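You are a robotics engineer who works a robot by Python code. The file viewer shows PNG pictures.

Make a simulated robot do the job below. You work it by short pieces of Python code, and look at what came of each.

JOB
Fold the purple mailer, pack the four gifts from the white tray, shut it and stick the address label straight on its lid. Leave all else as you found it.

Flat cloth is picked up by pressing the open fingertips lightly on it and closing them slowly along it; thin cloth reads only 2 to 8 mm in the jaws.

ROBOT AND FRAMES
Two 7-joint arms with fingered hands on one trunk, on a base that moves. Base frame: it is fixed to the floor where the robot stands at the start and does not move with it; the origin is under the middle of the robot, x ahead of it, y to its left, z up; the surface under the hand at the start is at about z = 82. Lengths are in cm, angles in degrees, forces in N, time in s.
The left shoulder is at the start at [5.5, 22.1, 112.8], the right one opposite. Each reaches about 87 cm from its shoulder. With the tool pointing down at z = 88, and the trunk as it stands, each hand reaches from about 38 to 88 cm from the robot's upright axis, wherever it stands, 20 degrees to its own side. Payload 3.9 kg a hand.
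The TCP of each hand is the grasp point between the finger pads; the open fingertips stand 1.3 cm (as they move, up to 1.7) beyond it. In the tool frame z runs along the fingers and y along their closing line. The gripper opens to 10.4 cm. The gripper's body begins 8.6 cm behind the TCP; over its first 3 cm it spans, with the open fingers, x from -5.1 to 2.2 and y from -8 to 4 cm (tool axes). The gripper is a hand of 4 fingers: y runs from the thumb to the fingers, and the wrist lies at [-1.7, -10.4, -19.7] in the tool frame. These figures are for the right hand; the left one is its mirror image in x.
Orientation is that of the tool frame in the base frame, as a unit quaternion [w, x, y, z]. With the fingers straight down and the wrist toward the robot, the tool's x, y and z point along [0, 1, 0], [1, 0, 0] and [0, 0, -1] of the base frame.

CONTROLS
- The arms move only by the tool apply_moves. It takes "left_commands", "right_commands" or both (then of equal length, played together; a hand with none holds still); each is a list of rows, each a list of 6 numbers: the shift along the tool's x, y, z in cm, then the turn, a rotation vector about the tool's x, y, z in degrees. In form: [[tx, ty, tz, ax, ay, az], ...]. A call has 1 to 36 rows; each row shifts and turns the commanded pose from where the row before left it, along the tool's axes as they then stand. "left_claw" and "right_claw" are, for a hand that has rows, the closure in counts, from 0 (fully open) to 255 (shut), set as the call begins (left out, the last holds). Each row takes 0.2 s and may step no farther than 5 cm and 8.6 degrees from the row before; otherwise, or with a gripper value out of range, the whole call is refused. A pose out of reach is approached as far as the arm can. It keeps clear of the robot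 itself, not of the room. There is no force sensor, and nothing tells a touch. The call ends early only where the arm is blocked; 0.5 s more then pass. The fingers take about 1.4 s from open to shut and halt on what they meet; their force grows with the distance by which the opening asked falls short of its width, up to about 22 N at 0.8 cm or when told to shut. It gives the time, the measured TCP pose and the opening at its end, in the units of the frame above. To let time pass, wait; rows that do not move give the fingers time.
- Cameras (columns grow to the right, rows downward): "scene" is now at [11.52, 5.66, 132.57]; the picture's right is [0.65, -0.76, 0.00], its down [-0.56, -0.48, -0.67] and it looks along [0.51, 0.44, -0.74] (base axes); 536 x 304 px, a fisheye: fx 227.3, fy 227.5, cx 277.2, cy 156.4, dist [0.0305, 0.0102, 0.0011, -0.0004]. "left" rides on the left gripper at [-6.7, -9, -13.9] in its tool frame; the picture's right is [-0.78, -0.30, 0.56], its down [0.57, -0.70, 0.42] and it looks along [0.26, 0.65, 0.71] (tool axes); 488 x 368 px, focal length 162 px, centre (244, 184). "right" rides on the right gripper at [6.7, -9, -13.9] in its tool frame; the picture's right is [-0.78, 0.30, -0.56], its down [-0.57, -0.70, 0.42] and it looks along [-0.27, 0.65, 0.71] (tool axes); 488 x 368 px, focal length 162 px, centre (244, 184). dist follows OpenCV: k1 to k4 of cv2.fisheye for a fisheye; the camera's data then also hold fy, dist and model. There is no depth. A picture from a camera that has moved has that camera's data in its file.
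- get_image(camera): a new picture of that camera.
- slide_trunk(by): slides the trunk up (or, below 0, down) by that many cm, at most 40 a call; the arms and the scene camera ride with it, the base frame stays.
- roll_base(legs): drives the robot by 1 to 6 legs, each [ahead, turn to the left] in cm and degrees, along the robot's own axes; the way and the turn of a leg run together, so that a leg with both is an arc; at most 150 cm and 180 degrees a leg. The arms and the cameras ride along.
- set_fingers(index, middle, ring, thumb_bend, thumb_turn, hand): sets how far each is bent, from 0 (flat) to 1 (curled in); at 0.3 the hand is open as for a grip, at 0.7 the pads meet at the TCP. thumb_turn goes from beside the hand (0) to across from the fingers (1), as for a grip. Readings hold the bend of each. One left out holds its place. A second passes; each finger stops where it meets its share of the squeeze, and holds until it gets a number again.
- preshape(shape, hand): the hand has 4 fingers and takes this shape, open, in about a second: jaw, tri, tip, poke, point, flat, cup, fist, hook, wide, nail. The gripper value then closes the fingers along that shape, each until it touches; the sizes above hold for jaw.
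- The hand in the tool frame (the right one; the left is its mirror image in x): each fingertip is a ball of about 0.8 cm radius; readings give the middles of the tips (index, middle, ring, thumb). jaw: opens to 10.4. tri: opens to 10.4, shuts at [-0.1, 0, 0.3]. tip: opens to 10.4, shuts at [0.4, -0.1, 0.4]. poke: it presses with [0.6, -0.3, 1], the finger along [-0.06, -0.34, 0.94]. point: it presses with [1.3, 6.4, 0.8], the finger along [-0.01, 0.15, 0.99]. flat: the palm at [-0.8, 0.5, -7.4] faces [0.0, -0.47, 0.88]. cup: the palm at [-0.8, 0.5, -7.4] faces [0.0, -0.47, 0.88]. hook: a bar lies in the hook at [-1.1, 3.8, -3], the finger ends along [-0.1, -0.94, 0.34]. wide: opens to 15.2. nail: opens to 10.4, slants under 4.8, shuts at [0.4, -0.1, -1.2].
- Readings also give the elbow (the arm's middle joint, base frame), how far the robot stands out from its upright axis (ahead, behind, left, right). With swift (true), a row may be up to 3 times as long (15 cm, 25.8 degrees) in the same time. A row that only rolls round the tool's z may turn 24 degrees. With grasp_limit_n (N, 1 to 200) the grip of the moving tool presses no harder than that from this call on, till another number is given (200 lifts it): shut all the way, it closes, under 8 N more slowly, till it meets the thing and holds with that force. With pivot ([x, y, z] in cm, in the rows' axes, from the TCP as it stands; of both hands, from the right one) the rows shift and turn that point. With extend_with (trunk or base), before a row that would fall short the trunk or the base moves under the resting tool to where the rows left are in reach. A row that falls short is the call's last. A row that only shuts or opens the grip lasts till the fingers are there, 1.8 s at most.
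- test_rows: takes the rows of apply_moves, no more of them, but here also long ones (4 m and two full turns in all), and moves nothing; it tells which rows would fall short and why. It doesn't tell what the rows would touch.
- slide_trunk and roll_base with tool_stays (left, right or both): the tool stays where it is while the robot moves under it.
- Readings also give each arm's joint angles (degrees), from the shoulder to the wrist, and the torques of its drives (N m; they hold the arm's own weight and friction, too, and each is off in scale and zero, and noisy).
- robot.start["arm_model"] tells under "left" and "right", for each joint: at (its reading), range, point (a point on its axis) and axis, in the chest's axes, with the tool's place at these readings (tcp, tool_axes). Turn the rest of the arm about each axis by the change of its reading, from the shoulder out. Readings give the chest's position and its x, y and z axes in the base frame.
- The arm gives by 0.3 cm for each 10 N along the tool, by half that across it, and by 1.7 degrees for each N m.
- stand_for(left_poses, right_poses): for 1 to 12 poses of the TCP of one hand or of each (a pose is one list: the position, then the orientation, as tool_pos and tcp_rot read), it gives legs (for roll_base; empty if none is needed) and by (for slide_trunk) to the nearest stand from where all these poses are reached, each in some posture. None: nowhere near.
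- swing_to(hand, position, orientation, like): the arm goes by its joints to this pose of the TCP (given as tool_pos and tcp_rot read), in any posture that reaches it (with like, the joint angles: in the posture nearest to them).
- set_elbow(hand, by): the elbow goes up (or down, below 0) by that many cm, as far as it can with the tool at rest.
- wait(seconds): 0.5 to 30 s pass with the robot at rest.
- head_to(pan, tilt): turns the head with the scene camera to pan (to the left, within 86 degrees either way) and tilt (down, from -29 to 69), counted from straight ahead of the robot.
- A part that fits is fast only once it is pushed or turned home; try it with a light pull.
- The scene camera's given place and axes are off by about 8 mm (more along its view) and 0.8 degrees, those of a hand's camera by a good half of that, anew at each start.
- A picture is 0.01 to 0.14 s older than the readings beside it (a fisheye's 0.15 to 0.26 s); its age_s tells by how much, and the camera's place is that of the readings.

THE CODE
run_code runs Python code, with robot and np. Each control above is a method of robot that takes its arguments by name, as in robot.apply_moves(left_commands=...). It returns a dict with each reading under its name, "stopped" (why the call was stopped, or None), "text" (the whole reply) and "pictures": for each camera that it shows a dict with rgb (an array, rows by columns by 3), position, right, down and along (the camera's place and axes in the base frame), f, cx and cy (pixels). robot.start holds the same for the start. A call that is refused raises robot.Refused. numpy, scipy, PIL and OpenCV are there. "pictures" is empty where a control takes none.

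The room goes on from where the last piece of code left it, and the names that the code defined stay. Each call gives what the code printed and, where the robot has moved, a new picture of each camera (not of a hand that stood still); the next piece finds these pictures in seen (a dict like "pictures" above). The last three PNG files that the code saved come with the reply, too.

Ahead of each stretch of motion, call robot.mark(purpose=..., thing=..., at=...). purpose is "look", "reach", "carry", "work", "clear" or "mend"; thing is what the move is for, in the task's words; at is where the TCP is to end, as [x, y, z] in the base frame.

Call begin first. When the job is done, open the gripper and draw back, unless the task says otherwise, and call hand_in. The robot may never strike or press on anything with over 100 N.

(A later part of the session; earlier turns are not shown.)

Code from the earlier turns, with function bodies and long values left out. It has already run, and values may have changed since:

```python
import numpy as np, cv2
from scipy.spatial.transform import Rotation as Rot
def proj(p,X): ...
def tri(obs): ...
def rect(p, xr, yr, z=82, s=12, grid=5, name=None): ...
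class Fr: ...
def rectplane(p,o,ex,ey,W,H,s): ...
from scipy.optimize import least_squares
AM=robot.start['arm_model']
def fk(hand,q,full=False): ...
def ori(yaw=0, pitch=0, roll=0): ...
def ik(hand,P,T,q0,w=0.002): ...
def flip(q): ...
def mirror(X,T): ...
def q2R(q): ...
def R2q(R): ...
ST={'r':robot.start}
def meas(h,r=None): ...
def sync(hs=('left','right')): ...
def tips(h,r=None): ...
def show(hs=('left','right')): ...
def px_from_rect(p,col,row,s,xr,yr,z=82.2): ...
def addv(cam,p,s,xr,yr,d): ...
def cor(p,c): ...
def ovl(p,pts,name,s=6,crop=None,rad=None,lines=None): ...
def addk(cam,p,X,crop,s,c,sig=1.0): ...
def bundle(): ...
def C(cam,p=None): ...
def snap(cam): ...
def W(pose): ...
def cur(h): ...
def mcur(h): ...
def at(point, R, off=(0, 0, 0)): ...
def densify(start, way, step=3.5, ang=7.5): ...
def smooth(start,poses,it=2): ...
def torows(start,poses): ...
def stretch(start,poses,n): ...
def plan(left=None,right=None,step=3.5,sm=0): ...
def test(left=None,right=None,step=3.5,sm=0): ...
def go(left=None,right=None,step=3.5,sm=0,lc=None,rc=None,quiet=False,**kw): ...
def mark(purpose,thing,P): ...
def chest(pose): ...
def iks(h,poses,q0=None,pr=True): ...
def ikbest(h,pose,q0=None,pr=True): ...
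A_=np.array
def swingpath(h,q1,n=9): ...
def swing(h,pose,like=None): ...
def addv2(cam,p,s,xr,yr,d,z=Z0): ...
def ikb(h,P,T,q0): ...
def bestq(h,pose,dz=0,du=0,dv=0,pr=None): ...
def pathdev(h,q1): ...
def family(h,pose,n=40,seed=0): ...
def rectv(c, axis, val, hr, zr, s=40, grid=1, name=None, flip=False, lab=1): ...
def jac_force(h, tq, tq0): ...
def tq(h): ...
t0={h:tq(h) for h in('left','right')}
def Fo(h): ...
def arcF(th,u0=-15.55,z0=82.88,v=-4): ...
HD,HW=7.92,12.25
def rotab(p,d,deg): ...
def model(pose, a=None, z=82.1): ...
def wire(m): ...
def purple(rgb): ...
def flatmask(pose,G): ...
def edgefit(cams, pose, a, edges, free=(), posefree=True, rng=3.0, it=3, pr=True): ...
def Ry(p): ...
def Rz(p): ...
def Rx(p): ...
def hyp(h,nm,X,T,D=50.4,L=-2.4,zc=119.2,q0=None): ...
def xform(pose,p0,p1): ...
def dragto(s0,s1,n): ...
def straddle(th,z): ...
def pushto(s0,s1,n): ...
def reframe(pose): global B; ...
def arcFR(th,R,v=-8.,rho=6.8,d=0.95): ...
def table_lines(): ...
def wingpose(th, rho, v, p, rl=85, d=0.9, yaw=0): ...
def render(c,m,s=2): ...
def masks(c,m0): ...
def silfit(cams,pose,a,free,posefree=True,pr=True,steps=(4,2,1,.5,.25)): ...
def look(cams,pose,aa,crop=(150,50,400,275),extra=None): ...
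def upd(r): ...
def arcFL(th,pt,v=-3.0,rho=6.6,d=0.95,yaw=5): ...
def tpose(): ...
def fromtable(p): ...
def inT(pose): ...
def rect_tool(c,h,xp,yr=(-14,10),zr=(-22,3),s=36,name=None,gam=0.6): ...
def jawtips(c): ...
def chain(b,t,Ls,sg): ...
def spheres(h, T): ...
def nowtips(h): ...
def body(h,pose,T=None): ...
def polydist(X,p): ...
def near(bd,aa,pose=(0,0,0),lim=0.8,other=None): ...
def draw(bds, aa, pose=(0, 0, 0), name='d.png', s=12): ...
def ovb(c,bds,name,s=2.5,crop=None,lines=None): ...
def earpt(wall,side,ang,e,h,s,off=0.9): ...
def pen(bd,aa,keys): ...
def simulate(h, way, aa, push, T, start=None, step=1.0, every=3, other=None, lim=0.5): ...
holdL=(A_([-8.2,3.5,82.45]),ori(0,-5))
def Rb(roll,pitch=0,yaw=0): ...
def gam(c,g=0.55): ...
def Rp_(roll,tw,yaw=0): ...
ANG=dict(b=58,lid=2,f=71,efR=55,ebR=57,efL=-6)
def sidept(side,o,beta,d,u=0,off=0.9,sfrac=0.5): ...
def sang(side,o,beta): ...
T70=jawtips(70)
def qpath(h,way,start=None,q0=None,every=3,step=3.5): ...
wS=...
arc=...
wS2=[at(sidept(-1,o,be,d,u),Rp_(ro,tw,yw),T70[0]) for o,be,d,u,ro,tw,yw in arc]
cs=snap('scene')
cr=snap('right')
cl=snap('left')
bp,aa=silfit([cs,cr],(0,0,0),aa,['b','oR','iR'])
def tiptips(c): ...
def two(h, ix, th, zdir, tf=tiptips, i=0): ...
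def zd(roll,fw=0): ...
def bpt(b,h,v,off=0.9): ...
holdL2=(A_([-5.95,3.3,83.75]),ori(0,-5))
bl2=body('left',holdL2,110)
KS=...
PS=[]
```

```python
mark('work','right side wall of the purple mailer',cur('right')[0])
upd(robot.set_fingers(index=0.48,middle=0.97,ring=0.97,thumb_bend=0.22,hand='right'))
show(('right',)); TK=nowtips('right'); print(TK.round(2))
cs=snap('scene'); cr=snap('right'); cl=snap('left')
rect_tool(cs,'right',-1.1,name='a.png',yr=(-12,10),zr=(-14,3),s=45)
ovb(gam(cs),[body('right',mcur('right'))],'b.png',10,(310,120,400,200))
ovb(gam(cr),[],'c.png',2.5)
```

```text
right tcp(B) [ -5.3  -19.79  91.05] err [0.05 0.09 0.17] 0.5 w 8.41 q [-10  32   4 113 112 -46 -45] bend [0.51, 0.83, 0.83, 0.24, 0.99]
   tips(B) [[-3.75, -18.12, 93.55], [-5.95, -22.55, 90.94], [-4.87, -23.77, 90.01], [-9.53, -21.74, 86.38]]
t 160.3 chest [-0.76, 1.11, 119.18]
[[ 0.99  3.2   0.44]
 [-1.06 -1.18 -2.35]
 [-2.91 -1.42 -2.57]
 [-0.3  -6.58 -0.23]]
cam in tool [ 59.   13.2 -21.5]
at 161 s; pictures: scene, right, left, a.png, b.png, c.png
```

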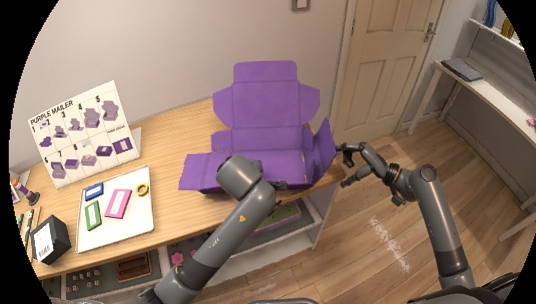

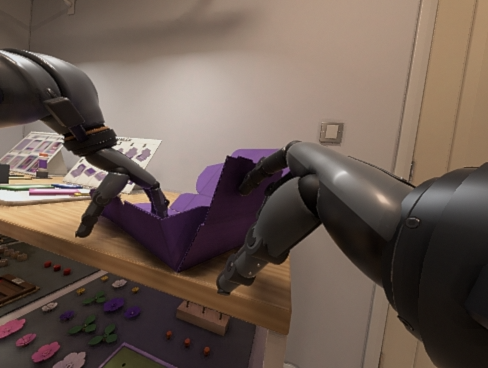

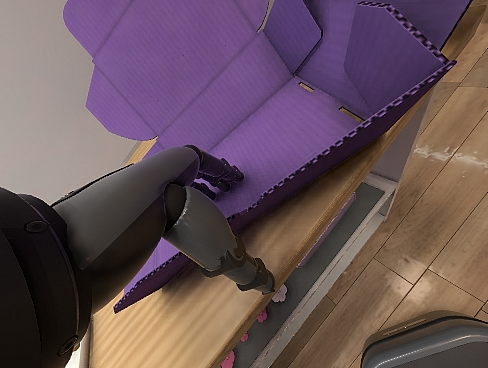

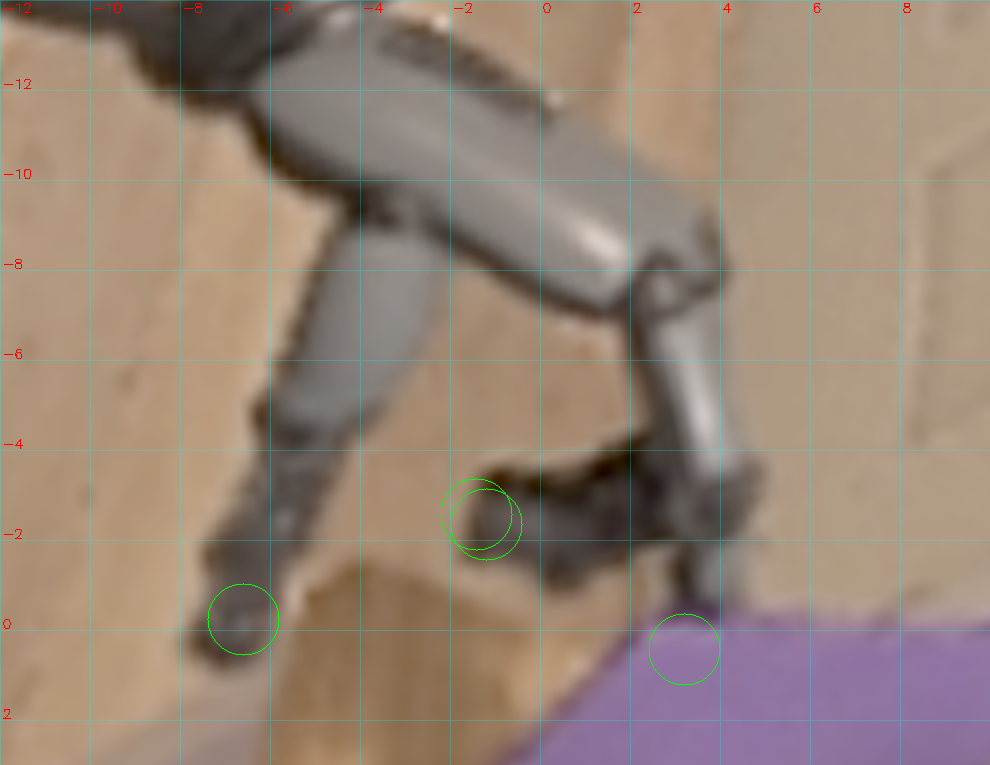

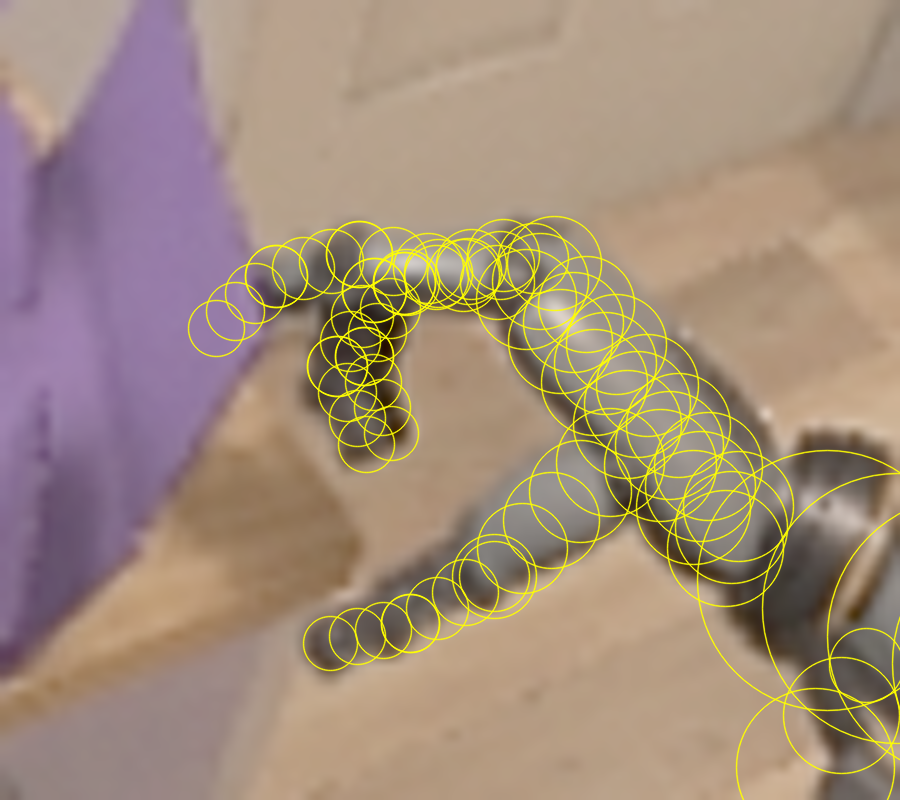

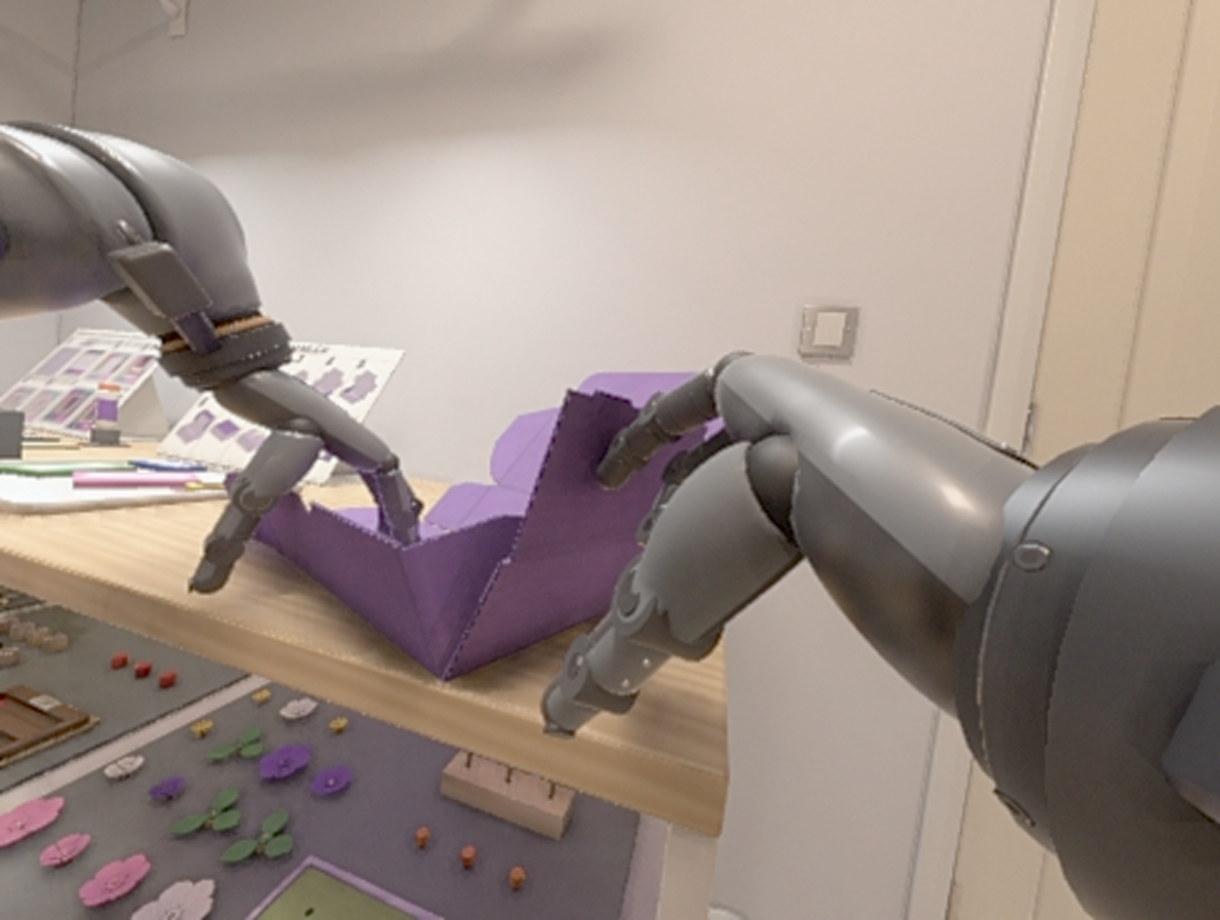

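```python
def two2(h,ix,th,zdir,T,i=0,fix='ix'):
    # fixed fingers: the thumb's u (or the index's) gives way so that the span fits
    ix,th=A_(ix,float),A_(th,float); T=A_(T)*([-1,1,1] if h=='left' else [1,1,1]); L=np.linalg.norm(T[i]-T[3]); du=np.sqrt(max(L*L-((ix-th)[1:]**2).sum(),0.01))
    if fix=='ix': th[0]=ix[0]-du
    else: ix[0]=th[0]+du
    def fr(a,z):
        a=a/np.linalg.norm(a); z=z-a*(a@z); z/=np.linalg.norm(z); return np.c_[a,z,np.cross(a,z)]
    R=fr(ix-th,A_(zdir,float))@fr(T[i]-T[3],A_([0,0,1.])).T
    return (ix-R@T[i],R)
TK2=TK.copy(); 
w1=[two2('right',[2.5,-18.6,91.8],[0,-20,89],zd(72),TK),two2('right',[8,-17,88],[0,-18.4,91.8],zd(76),TK),two2('right',[12,-14.5,86.2],[0,-15.5,92.6],zd(78),TK),two2('right',bpt(50,5.8,-11.0,1.2),sidept(-1,88,10,2.7),zd(78),TK)]
aa=dict(ANG,b=50,efR=77,ebR=72,**sang(-1,60,10))
simulate('right',w1,aa,{'oR':['oR','iR']},TK,other=body('left',mcur('left')),every=3,lim=.6)
test(right=w1)
for b,f,o,be,ix,th,ro in [(70,80,89,10,bpt(70,5.7,-11),sidept(-1,89,10,3.3),78),(90,90,90,12,bpt(90,5.7,-11),sidept(-1,90,12,3.8),78),(90,90,90,40,bpt(90,5.7,-11),sidept(-1,90,40,4.0),78),(90,90,90,70,bpt(90,5.7,-11.2,1.0),sidept(-1,90,70,4.0),76),(90,90,90,100,bpt(90,5.7,-11.2,1.1),sidept(-1,90,100,3.8),72)]:
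    p=two2('right',ix,th,zd(ro),TK); print(b,be,(p[0]+p[1]@TK[3]).round(1),'z',p[1][:,2].round(2))
    for T in (TK,np.r_[TK[:1],tiptips(0)[1:3],TK[3:]]): print('    ',near(body('right',p,T),dict(ANG,b=b,f=f,efR=90,ebR=90,**sang(-1,o,be)),other=bl2,lim=.6))
```

```text
0 [ -5.  -19.9  90.8] {'oR': 63} {'iR': (0.1, 'ix3')}
3 [ -4.  -19.8  90.8] {'oR': 63} {'iR': (0.3, 'ix3')}
6 [ -3.1 -19.7  90.7] {'oR': 63} {'iR': (0.5, 'ix3')}
9 [ -2.1 -19.6  90.6] {'oR': 63} {}
12 [ -1.1 -19.5  90.5] {'oR': 63} {}
15 [ -0.1 -19.3  90.3] {'oR': 63} {}
18 [  1. -19.  90.] {'oR': 63} {}
21 [  2.2 -18.6  89.6] {'oR': 63} {}
24 [  3.3 -18.3  89.3] {'oR': 63} {}
27 [  4.4 -17.9  88.9] {'oR': 63} {}
30 [  6.1 -17.   88.6] {'oR': 64} {'iR': (0.0, 'th3')}
33 [  7.9 -15.9  88.2] {'oR': 71} {'iR': (0.1, 'th3')}
36 [  9.4 -14.5  87.9] {'oR': 78} {'iR': (0.0, 'th3')}
39 [ 10.  -12.6  88. ] {'oR': 86} {'b': (0.2, 'ix3'), 'ebR': (0.2, 'ix3'), 'iR': (0.1, 'th3')}
40 [ 10.2 -12.   88. ] {'oR': 89} {'b': (0.3, 'ix3'), 'ebR': (0.5, 'mid3'), 'iR': (0.2, 'th3'), 'table': (0.5, 'palm')}
17 rows: every row is in reach
right fingertips at the last pose, as now bent (base frame): [[69.1, -2.9, 86.0], [66.6, -9.3, 88.3], [65.0, -10.1, 87.6], [63.3, -5.2, 93.7]]
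70 10 [  3.8 -12.7  94. ] z [-0.18  0.98 -0.04]
     {'b': (0.0, 'ix3'), 'ebR': (0.5, 'ix3'), 'iR': (0.0, 'th3')}
     {'b': (0.0, 'ix3'), 'ebR': (0.5, 'ix3'), 'iR': (0.0, 'th3')}
90 12 [  1.7 -12.3  94.6] z [-0.15  0.99 -0.07]
     {'b': (-0.0, 'ix3'), 'ebR': (0.4, 'ix3'), 'oR': (0.4, 'ix3'), 'iR': (-0.0, 'th3')}
     {'b': (-0.0, 'ix3'), 'ebR': (0.4, 'ix3'), 'oR': (0.4, 'ix3'), 'iR': (-0.0, 'th3')}
90 40 [  1.4 -10.1  94.3] z [ 0.01  0.98 -0.22]
     {'b': (-0.0, 'ix3'), 'ebR': (0.3, 'mid3'), 'oR': (0.1, 'mid3'), 'sR': (0.1, 'mid3'), 'iR': (-0.0, 'th3')}
     {'b': (-0.0, 'ix3'), 'ebR': (0.3, 'ix3'), 'oR': (0.3, 'ix3'), 'iR': (-0.0, 'th3')}
90 70 [ 0.8 -8.4 92.7] z [ 0.18  0.92 -0.36]
     {'b': (0.1, 'ix3'), 'ebR': (-0.4, 'mid3'), 'oR': (-0.7, 'mid3'), 'sR': (-0.7, 'mid3'), 'iR': (-0.0, 'th3')}
     {'b': (0.1, 'ix3'), 'ebR': (0.2, 'ix3'), 'oR': (0.2, 'ix3'), 'iR': (-0.0, 'th3')}
90 100 [ 0.2 -7.8 90.6] z [ 0.28  0.87 -0.41]
     {'b': (0.2, 'ix3'), 'ebR': (-0.8, 'mid3'), 'oR': (-0.8, 'mid3'), 'sR': (0.2, 'mid3'), 'iR': (-0.0, 'th3')}
     {'b': (0.2, 'ix3'), 'ebR': (0.3, 'ix3'), 'oR': (0.3, 'ix3'), 'iR': (-0.0, 'th3')}
at 163 s; pictures: scene
```

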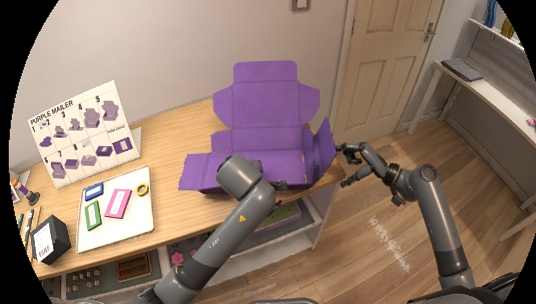

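```python
w1=[two2('right',[2.5,-18.6,91.8],[0,-20,89],zd(70),TK),two2('right',[8,-17,88],[0,-18.4,91.8],zd(72),TK),two2('right',[12.3,-14.3,86.2],[0,-15.3,92.7],zd(69),TK)]
mark('reach','back wall and right inner wall of the purple mailer',w1[-1][0])
go(right=w1,sm=1); TK=nowtips('right'); print(TK.round(2))
cs=snap('scene'); cr=snap('right'); cl=snap('left')
aa=dict(ANG,b=50,efR=83,ebR=80,**sang(-1,77,12))
bp,aa=silfit([cs,cr],(0,0,0),aa,['b','oR','iR'])
look([gam(cs),gam(cr),gam(cl)],bp,aa,crop=(160,50,420,260)); show(('left',))
```

```text
right tcp(B) [  9.64 -14.95  88.35] err [0.11 0.05 0.35] 0.4 w 7.76 q [ 40  43 -34  71 102 -60  62] bend [0.51, 0.97, 0.97, 0.3, 0.99]
   tips(B) [[12.4, -14.22, 86.55], [9.24, -20.09, 89.34], [7.92, -21.17, 88.53], [5.39, -14.97, 92.57]]
t 166.4 chest [-0.79, 1.11, 119.21]
[[ 0.99  3.2   0.44]
 [-1.11 -1.03 -5.03]
 [-2.88 -1.33 -5.63]
 [-0.27 -5.98  0.09]]
pose [ 0.06  0.   -0.3 ] {'b': 47.0, 'oR': 78.5, 'iR': 1.9} cost 3436
left tcp(B) [-8.06  3.25 83.62] err [ 0.14 -0.25  1.17] 3.0 w 9.61 q [  8  13 -41 115  -8 -87  43] bend [0.3, 0.3, 0.3, 0.36, 0.98]
   tips(B) [[-2.19, 2.01, 83.12], [-2.1, 4.41, 83.02], [-2.13, 6.82, 83.31], [-14.13, 3.35, 83.68]]
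t 166.4 chest [-0.79, 1.11, 119.21]
at 167 s; pictures: scene, right, a.png, b.png, c.png
```

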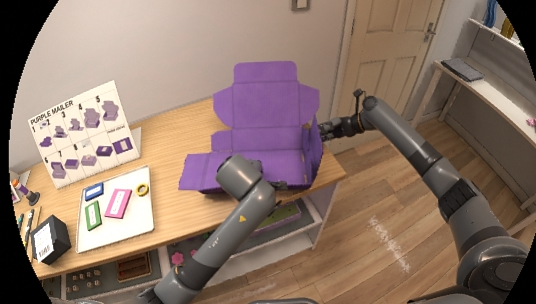

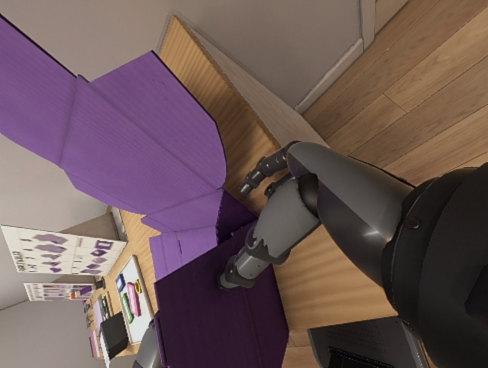

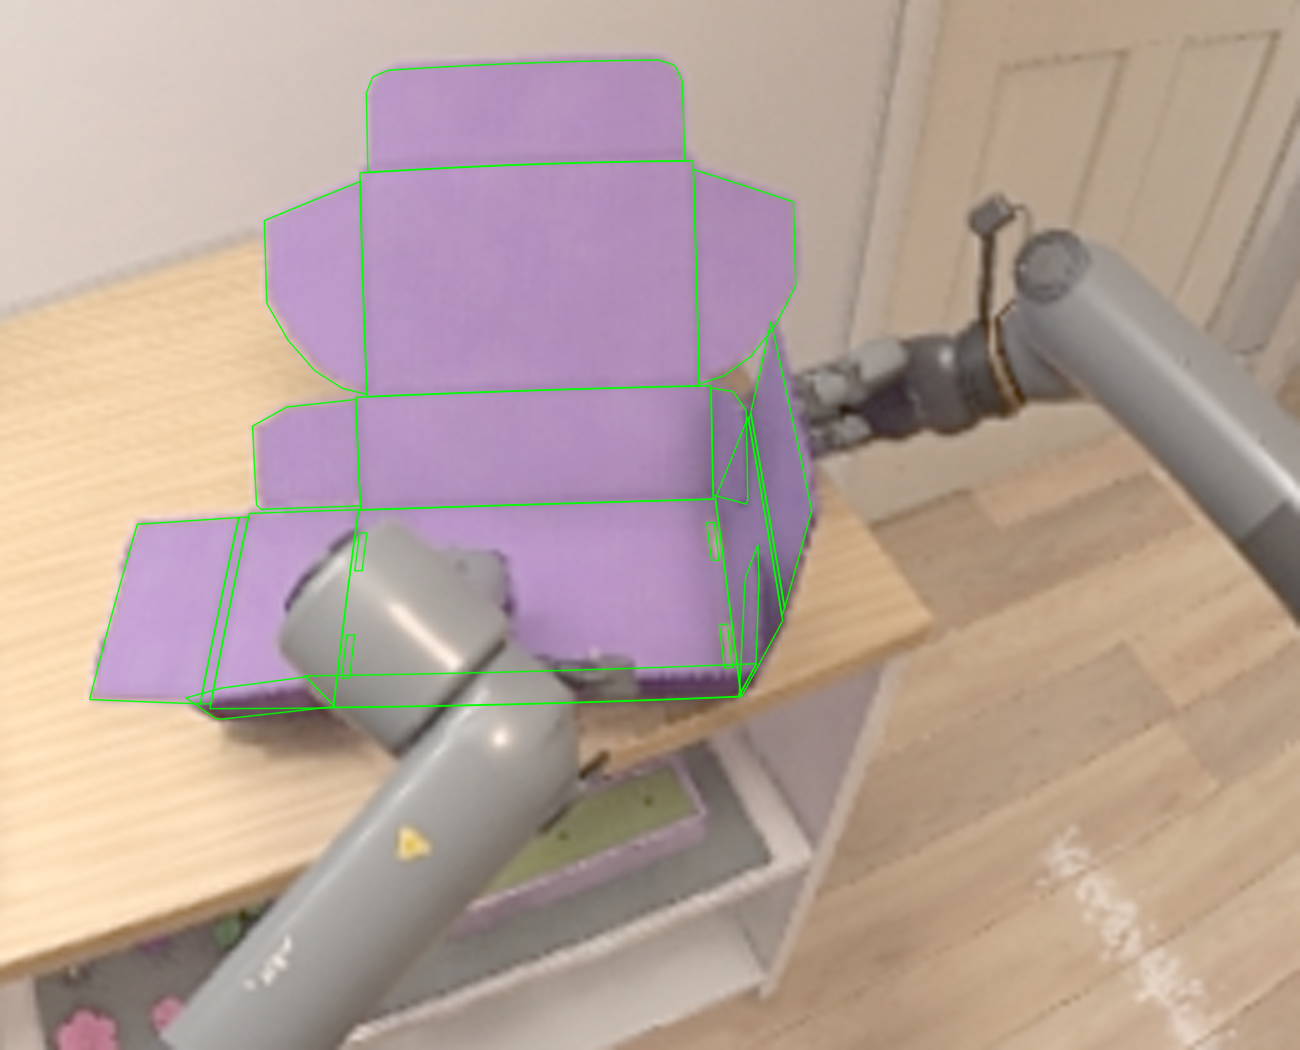

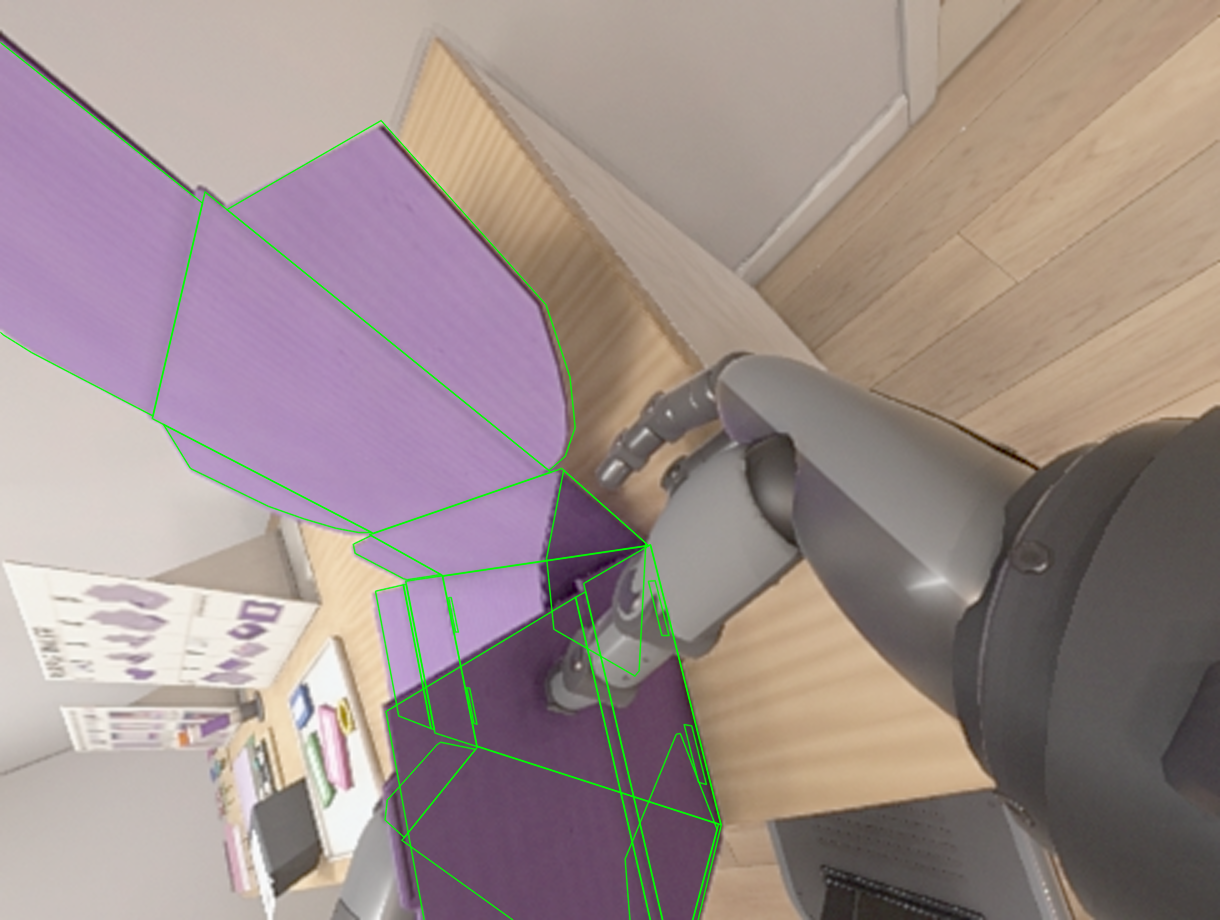

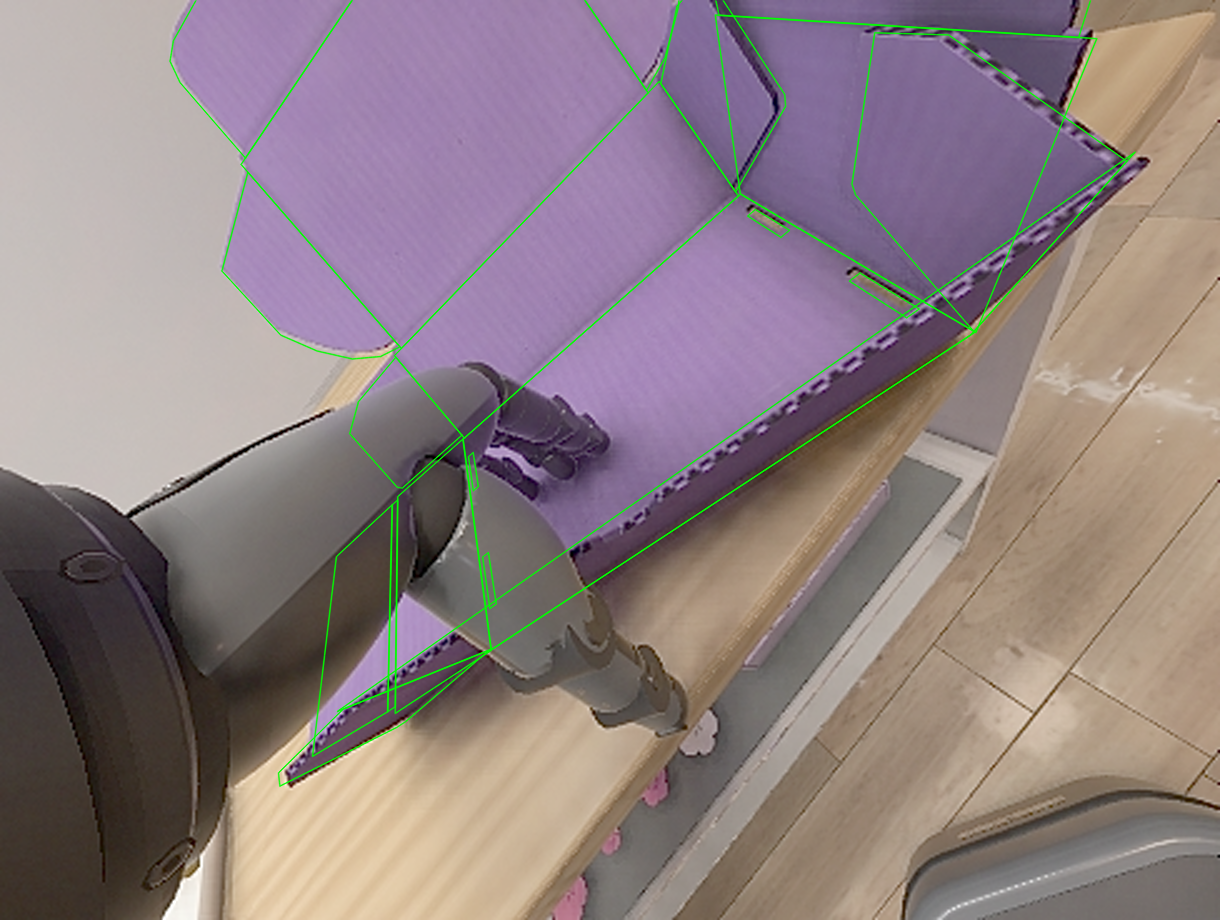

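```python
dzR=A_([-.1,-.05,-.3])
def adj(p,d): return (p[0]+d,p[1])
kA=adj(two2('right',bpt(47,5.9,-11.0,1.15),[0,-13.0,92.3],zd(70),TK),dzR)
kB=adj(two2('right',bpt(68,5.8,-11.0),[0,-12.7,93.5],zd(74),TK),dzR)
kC=adj(two2('right',bpt(90,5.7,-11.0),sidept(-1,90,12,3.6),zd(78),TK),dzR)
for p,b in ((kA,47),(kB,68),(kC,90)):
    q_=adj(p,-dzR); print(near(body('right',q_,TK),dict(ANG,b=b,efR=90,ebR=90,**sang(-1,89,10)),lim=.7),(q_[0]+q_[1]@TK[3]).round(1))
holdL2=(A_([-5.8,3.5,82.45]),ori(0,-5))
mark('work','front and back walls of the purple mailer',kC[0])
go(right=[kA],step=1.5,quiet=True)
go(left=[(*holdL2,0.7),holdL2,holdL2],right=[kB,kC],step=0.9,lc=118)
cs=snap('scene'); cr=snap('right'); cl=snap('left')
aa=dict(ANG,b=89,f=89,efR=90,ebR=90,**sang(-1,90,12))
bp,aa=silfit([cs,cr],(0,0,0),aa,['b','oR','iR'])
look([gam(cs),gam(cr),gam(cl)],bp,aa,crop=(160,50,420,260))
```

```text
{'b': (0.3, 'ix3'), 'ebR': (0.2, 'th3'), 'iR': (0.0, 'th3')} [  6.7 -13.   92.3]
{'b': (-0.0, 'ix3'), 'ebR': (0.5, 'ix3'), 'iR': (-0.1, 'th3')} [  4.4 -12.7  93.5]
{'b': (-0.0, 'ix3'), 'ebR': (0.4, 'ix3'), 'oR': (0.5, 'ix3'), 'iR': (-0.3, 'th3')} [  2.4 -12.3  94.4]
left tcp(B) [-5.6   3.22 83.72] err [ 0.2  -0.28  1.27] 2.1 w 7.47 q [ 12  12 -38 111  -5 -86  42] bend [0.49, 0.47, 0.52, 0.34, 0.99]
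   tips(B) [[-2.17, 2.15, 83.2], [-1.82, 4.29, 83.2], [-2.48, 6.41, 83.43], [-10.52, 3.21, 83.6]]
right tcp(B) [  6.19 -11.85  89.61] err [0.08 0.06 0.15] 0.1 w 8.17 q [ 34  46 -34  82 107 -55  71] bend [0.49, 0.97, 0.97, 0.35, 0.98]
   tips(B) [[9.04, -11.0, 87.44], [5.61, -17.06, 89.91], [4.16, -17.96, 89.1], [2.47, -12.3, 94.35]]
t 169.6 chest [-0.83, 0.99, 119.13]
pose [ 0.88 -0.25  0.3 ] {'b': 88.5, 'oR': 89.5, 'iR': 5.7} cost 6077
at 170 s; pictures: scene, right, left, a.png, b.png, c.png
```

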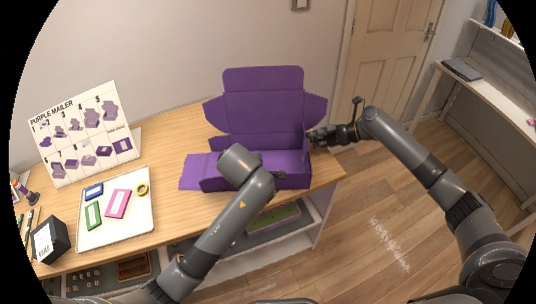

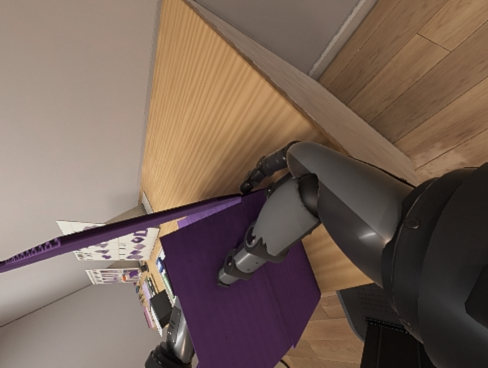

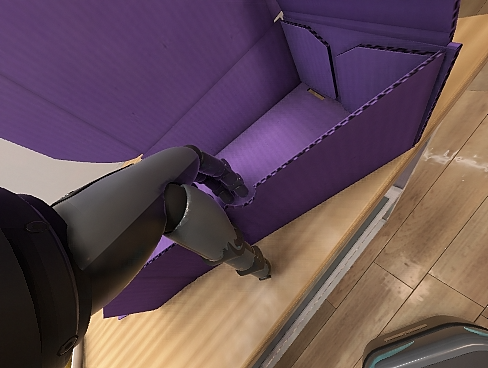

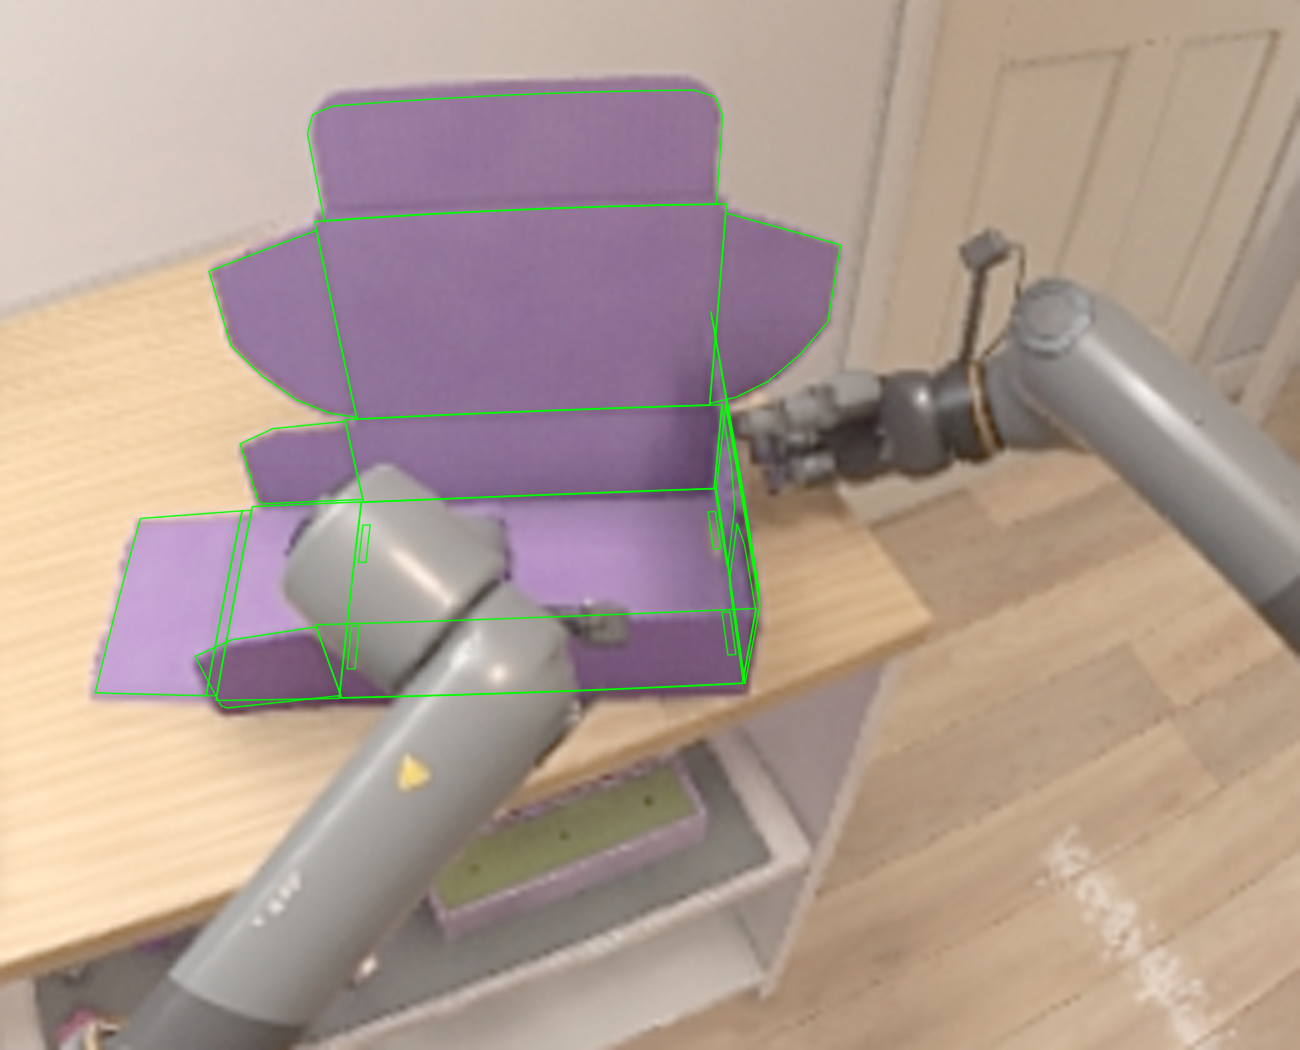

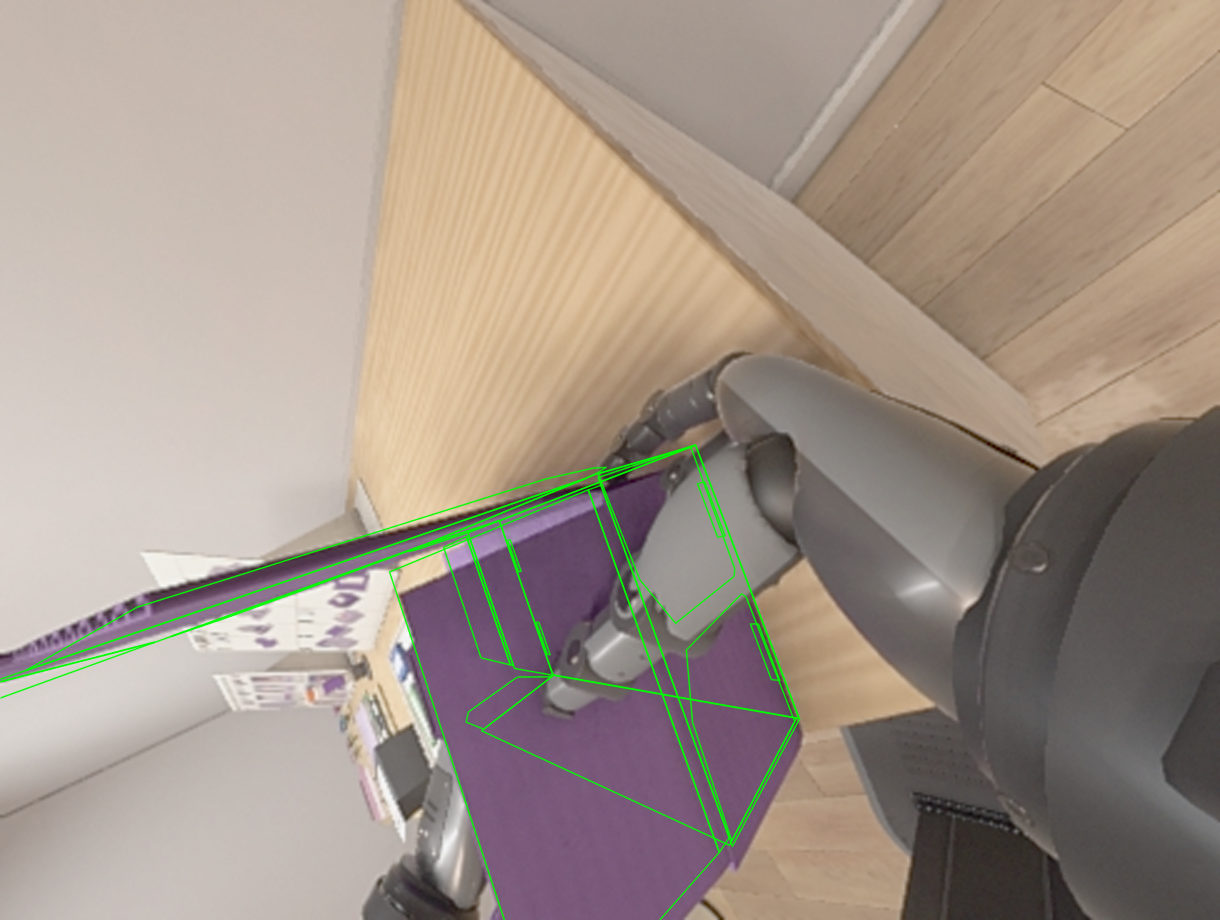

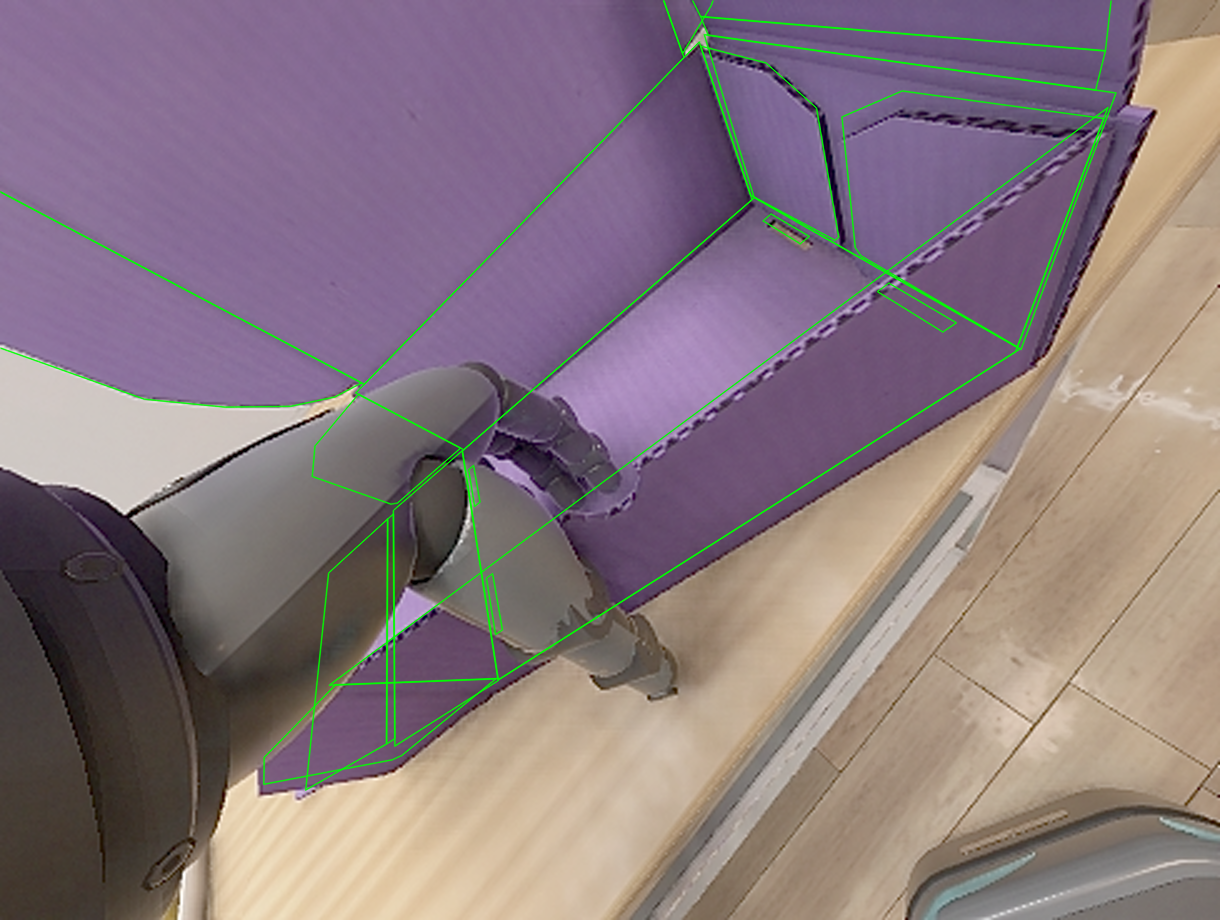

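```python
aa=dict(ANG,b=90,lid=-1,f=91,efR=89,ebR=89,efL=-3,**sang(-1,90,12))
bp,aa=silfit([cs,cr],(0.2,0,0),aa,['lid','oR','iR'],steps=(1,.5,.25))
look([gam(cs),gam(cr),gam(cl)],bp,aa,crop=(160,50,420,260))
```

```text
pose [ 0.7  -0.25  0.  ] {'lid': -2.0, 'oR': 89.0, 'iR': 8.0} cost 4829
at 170 s; pictures: a.png, b.png, c.png
```

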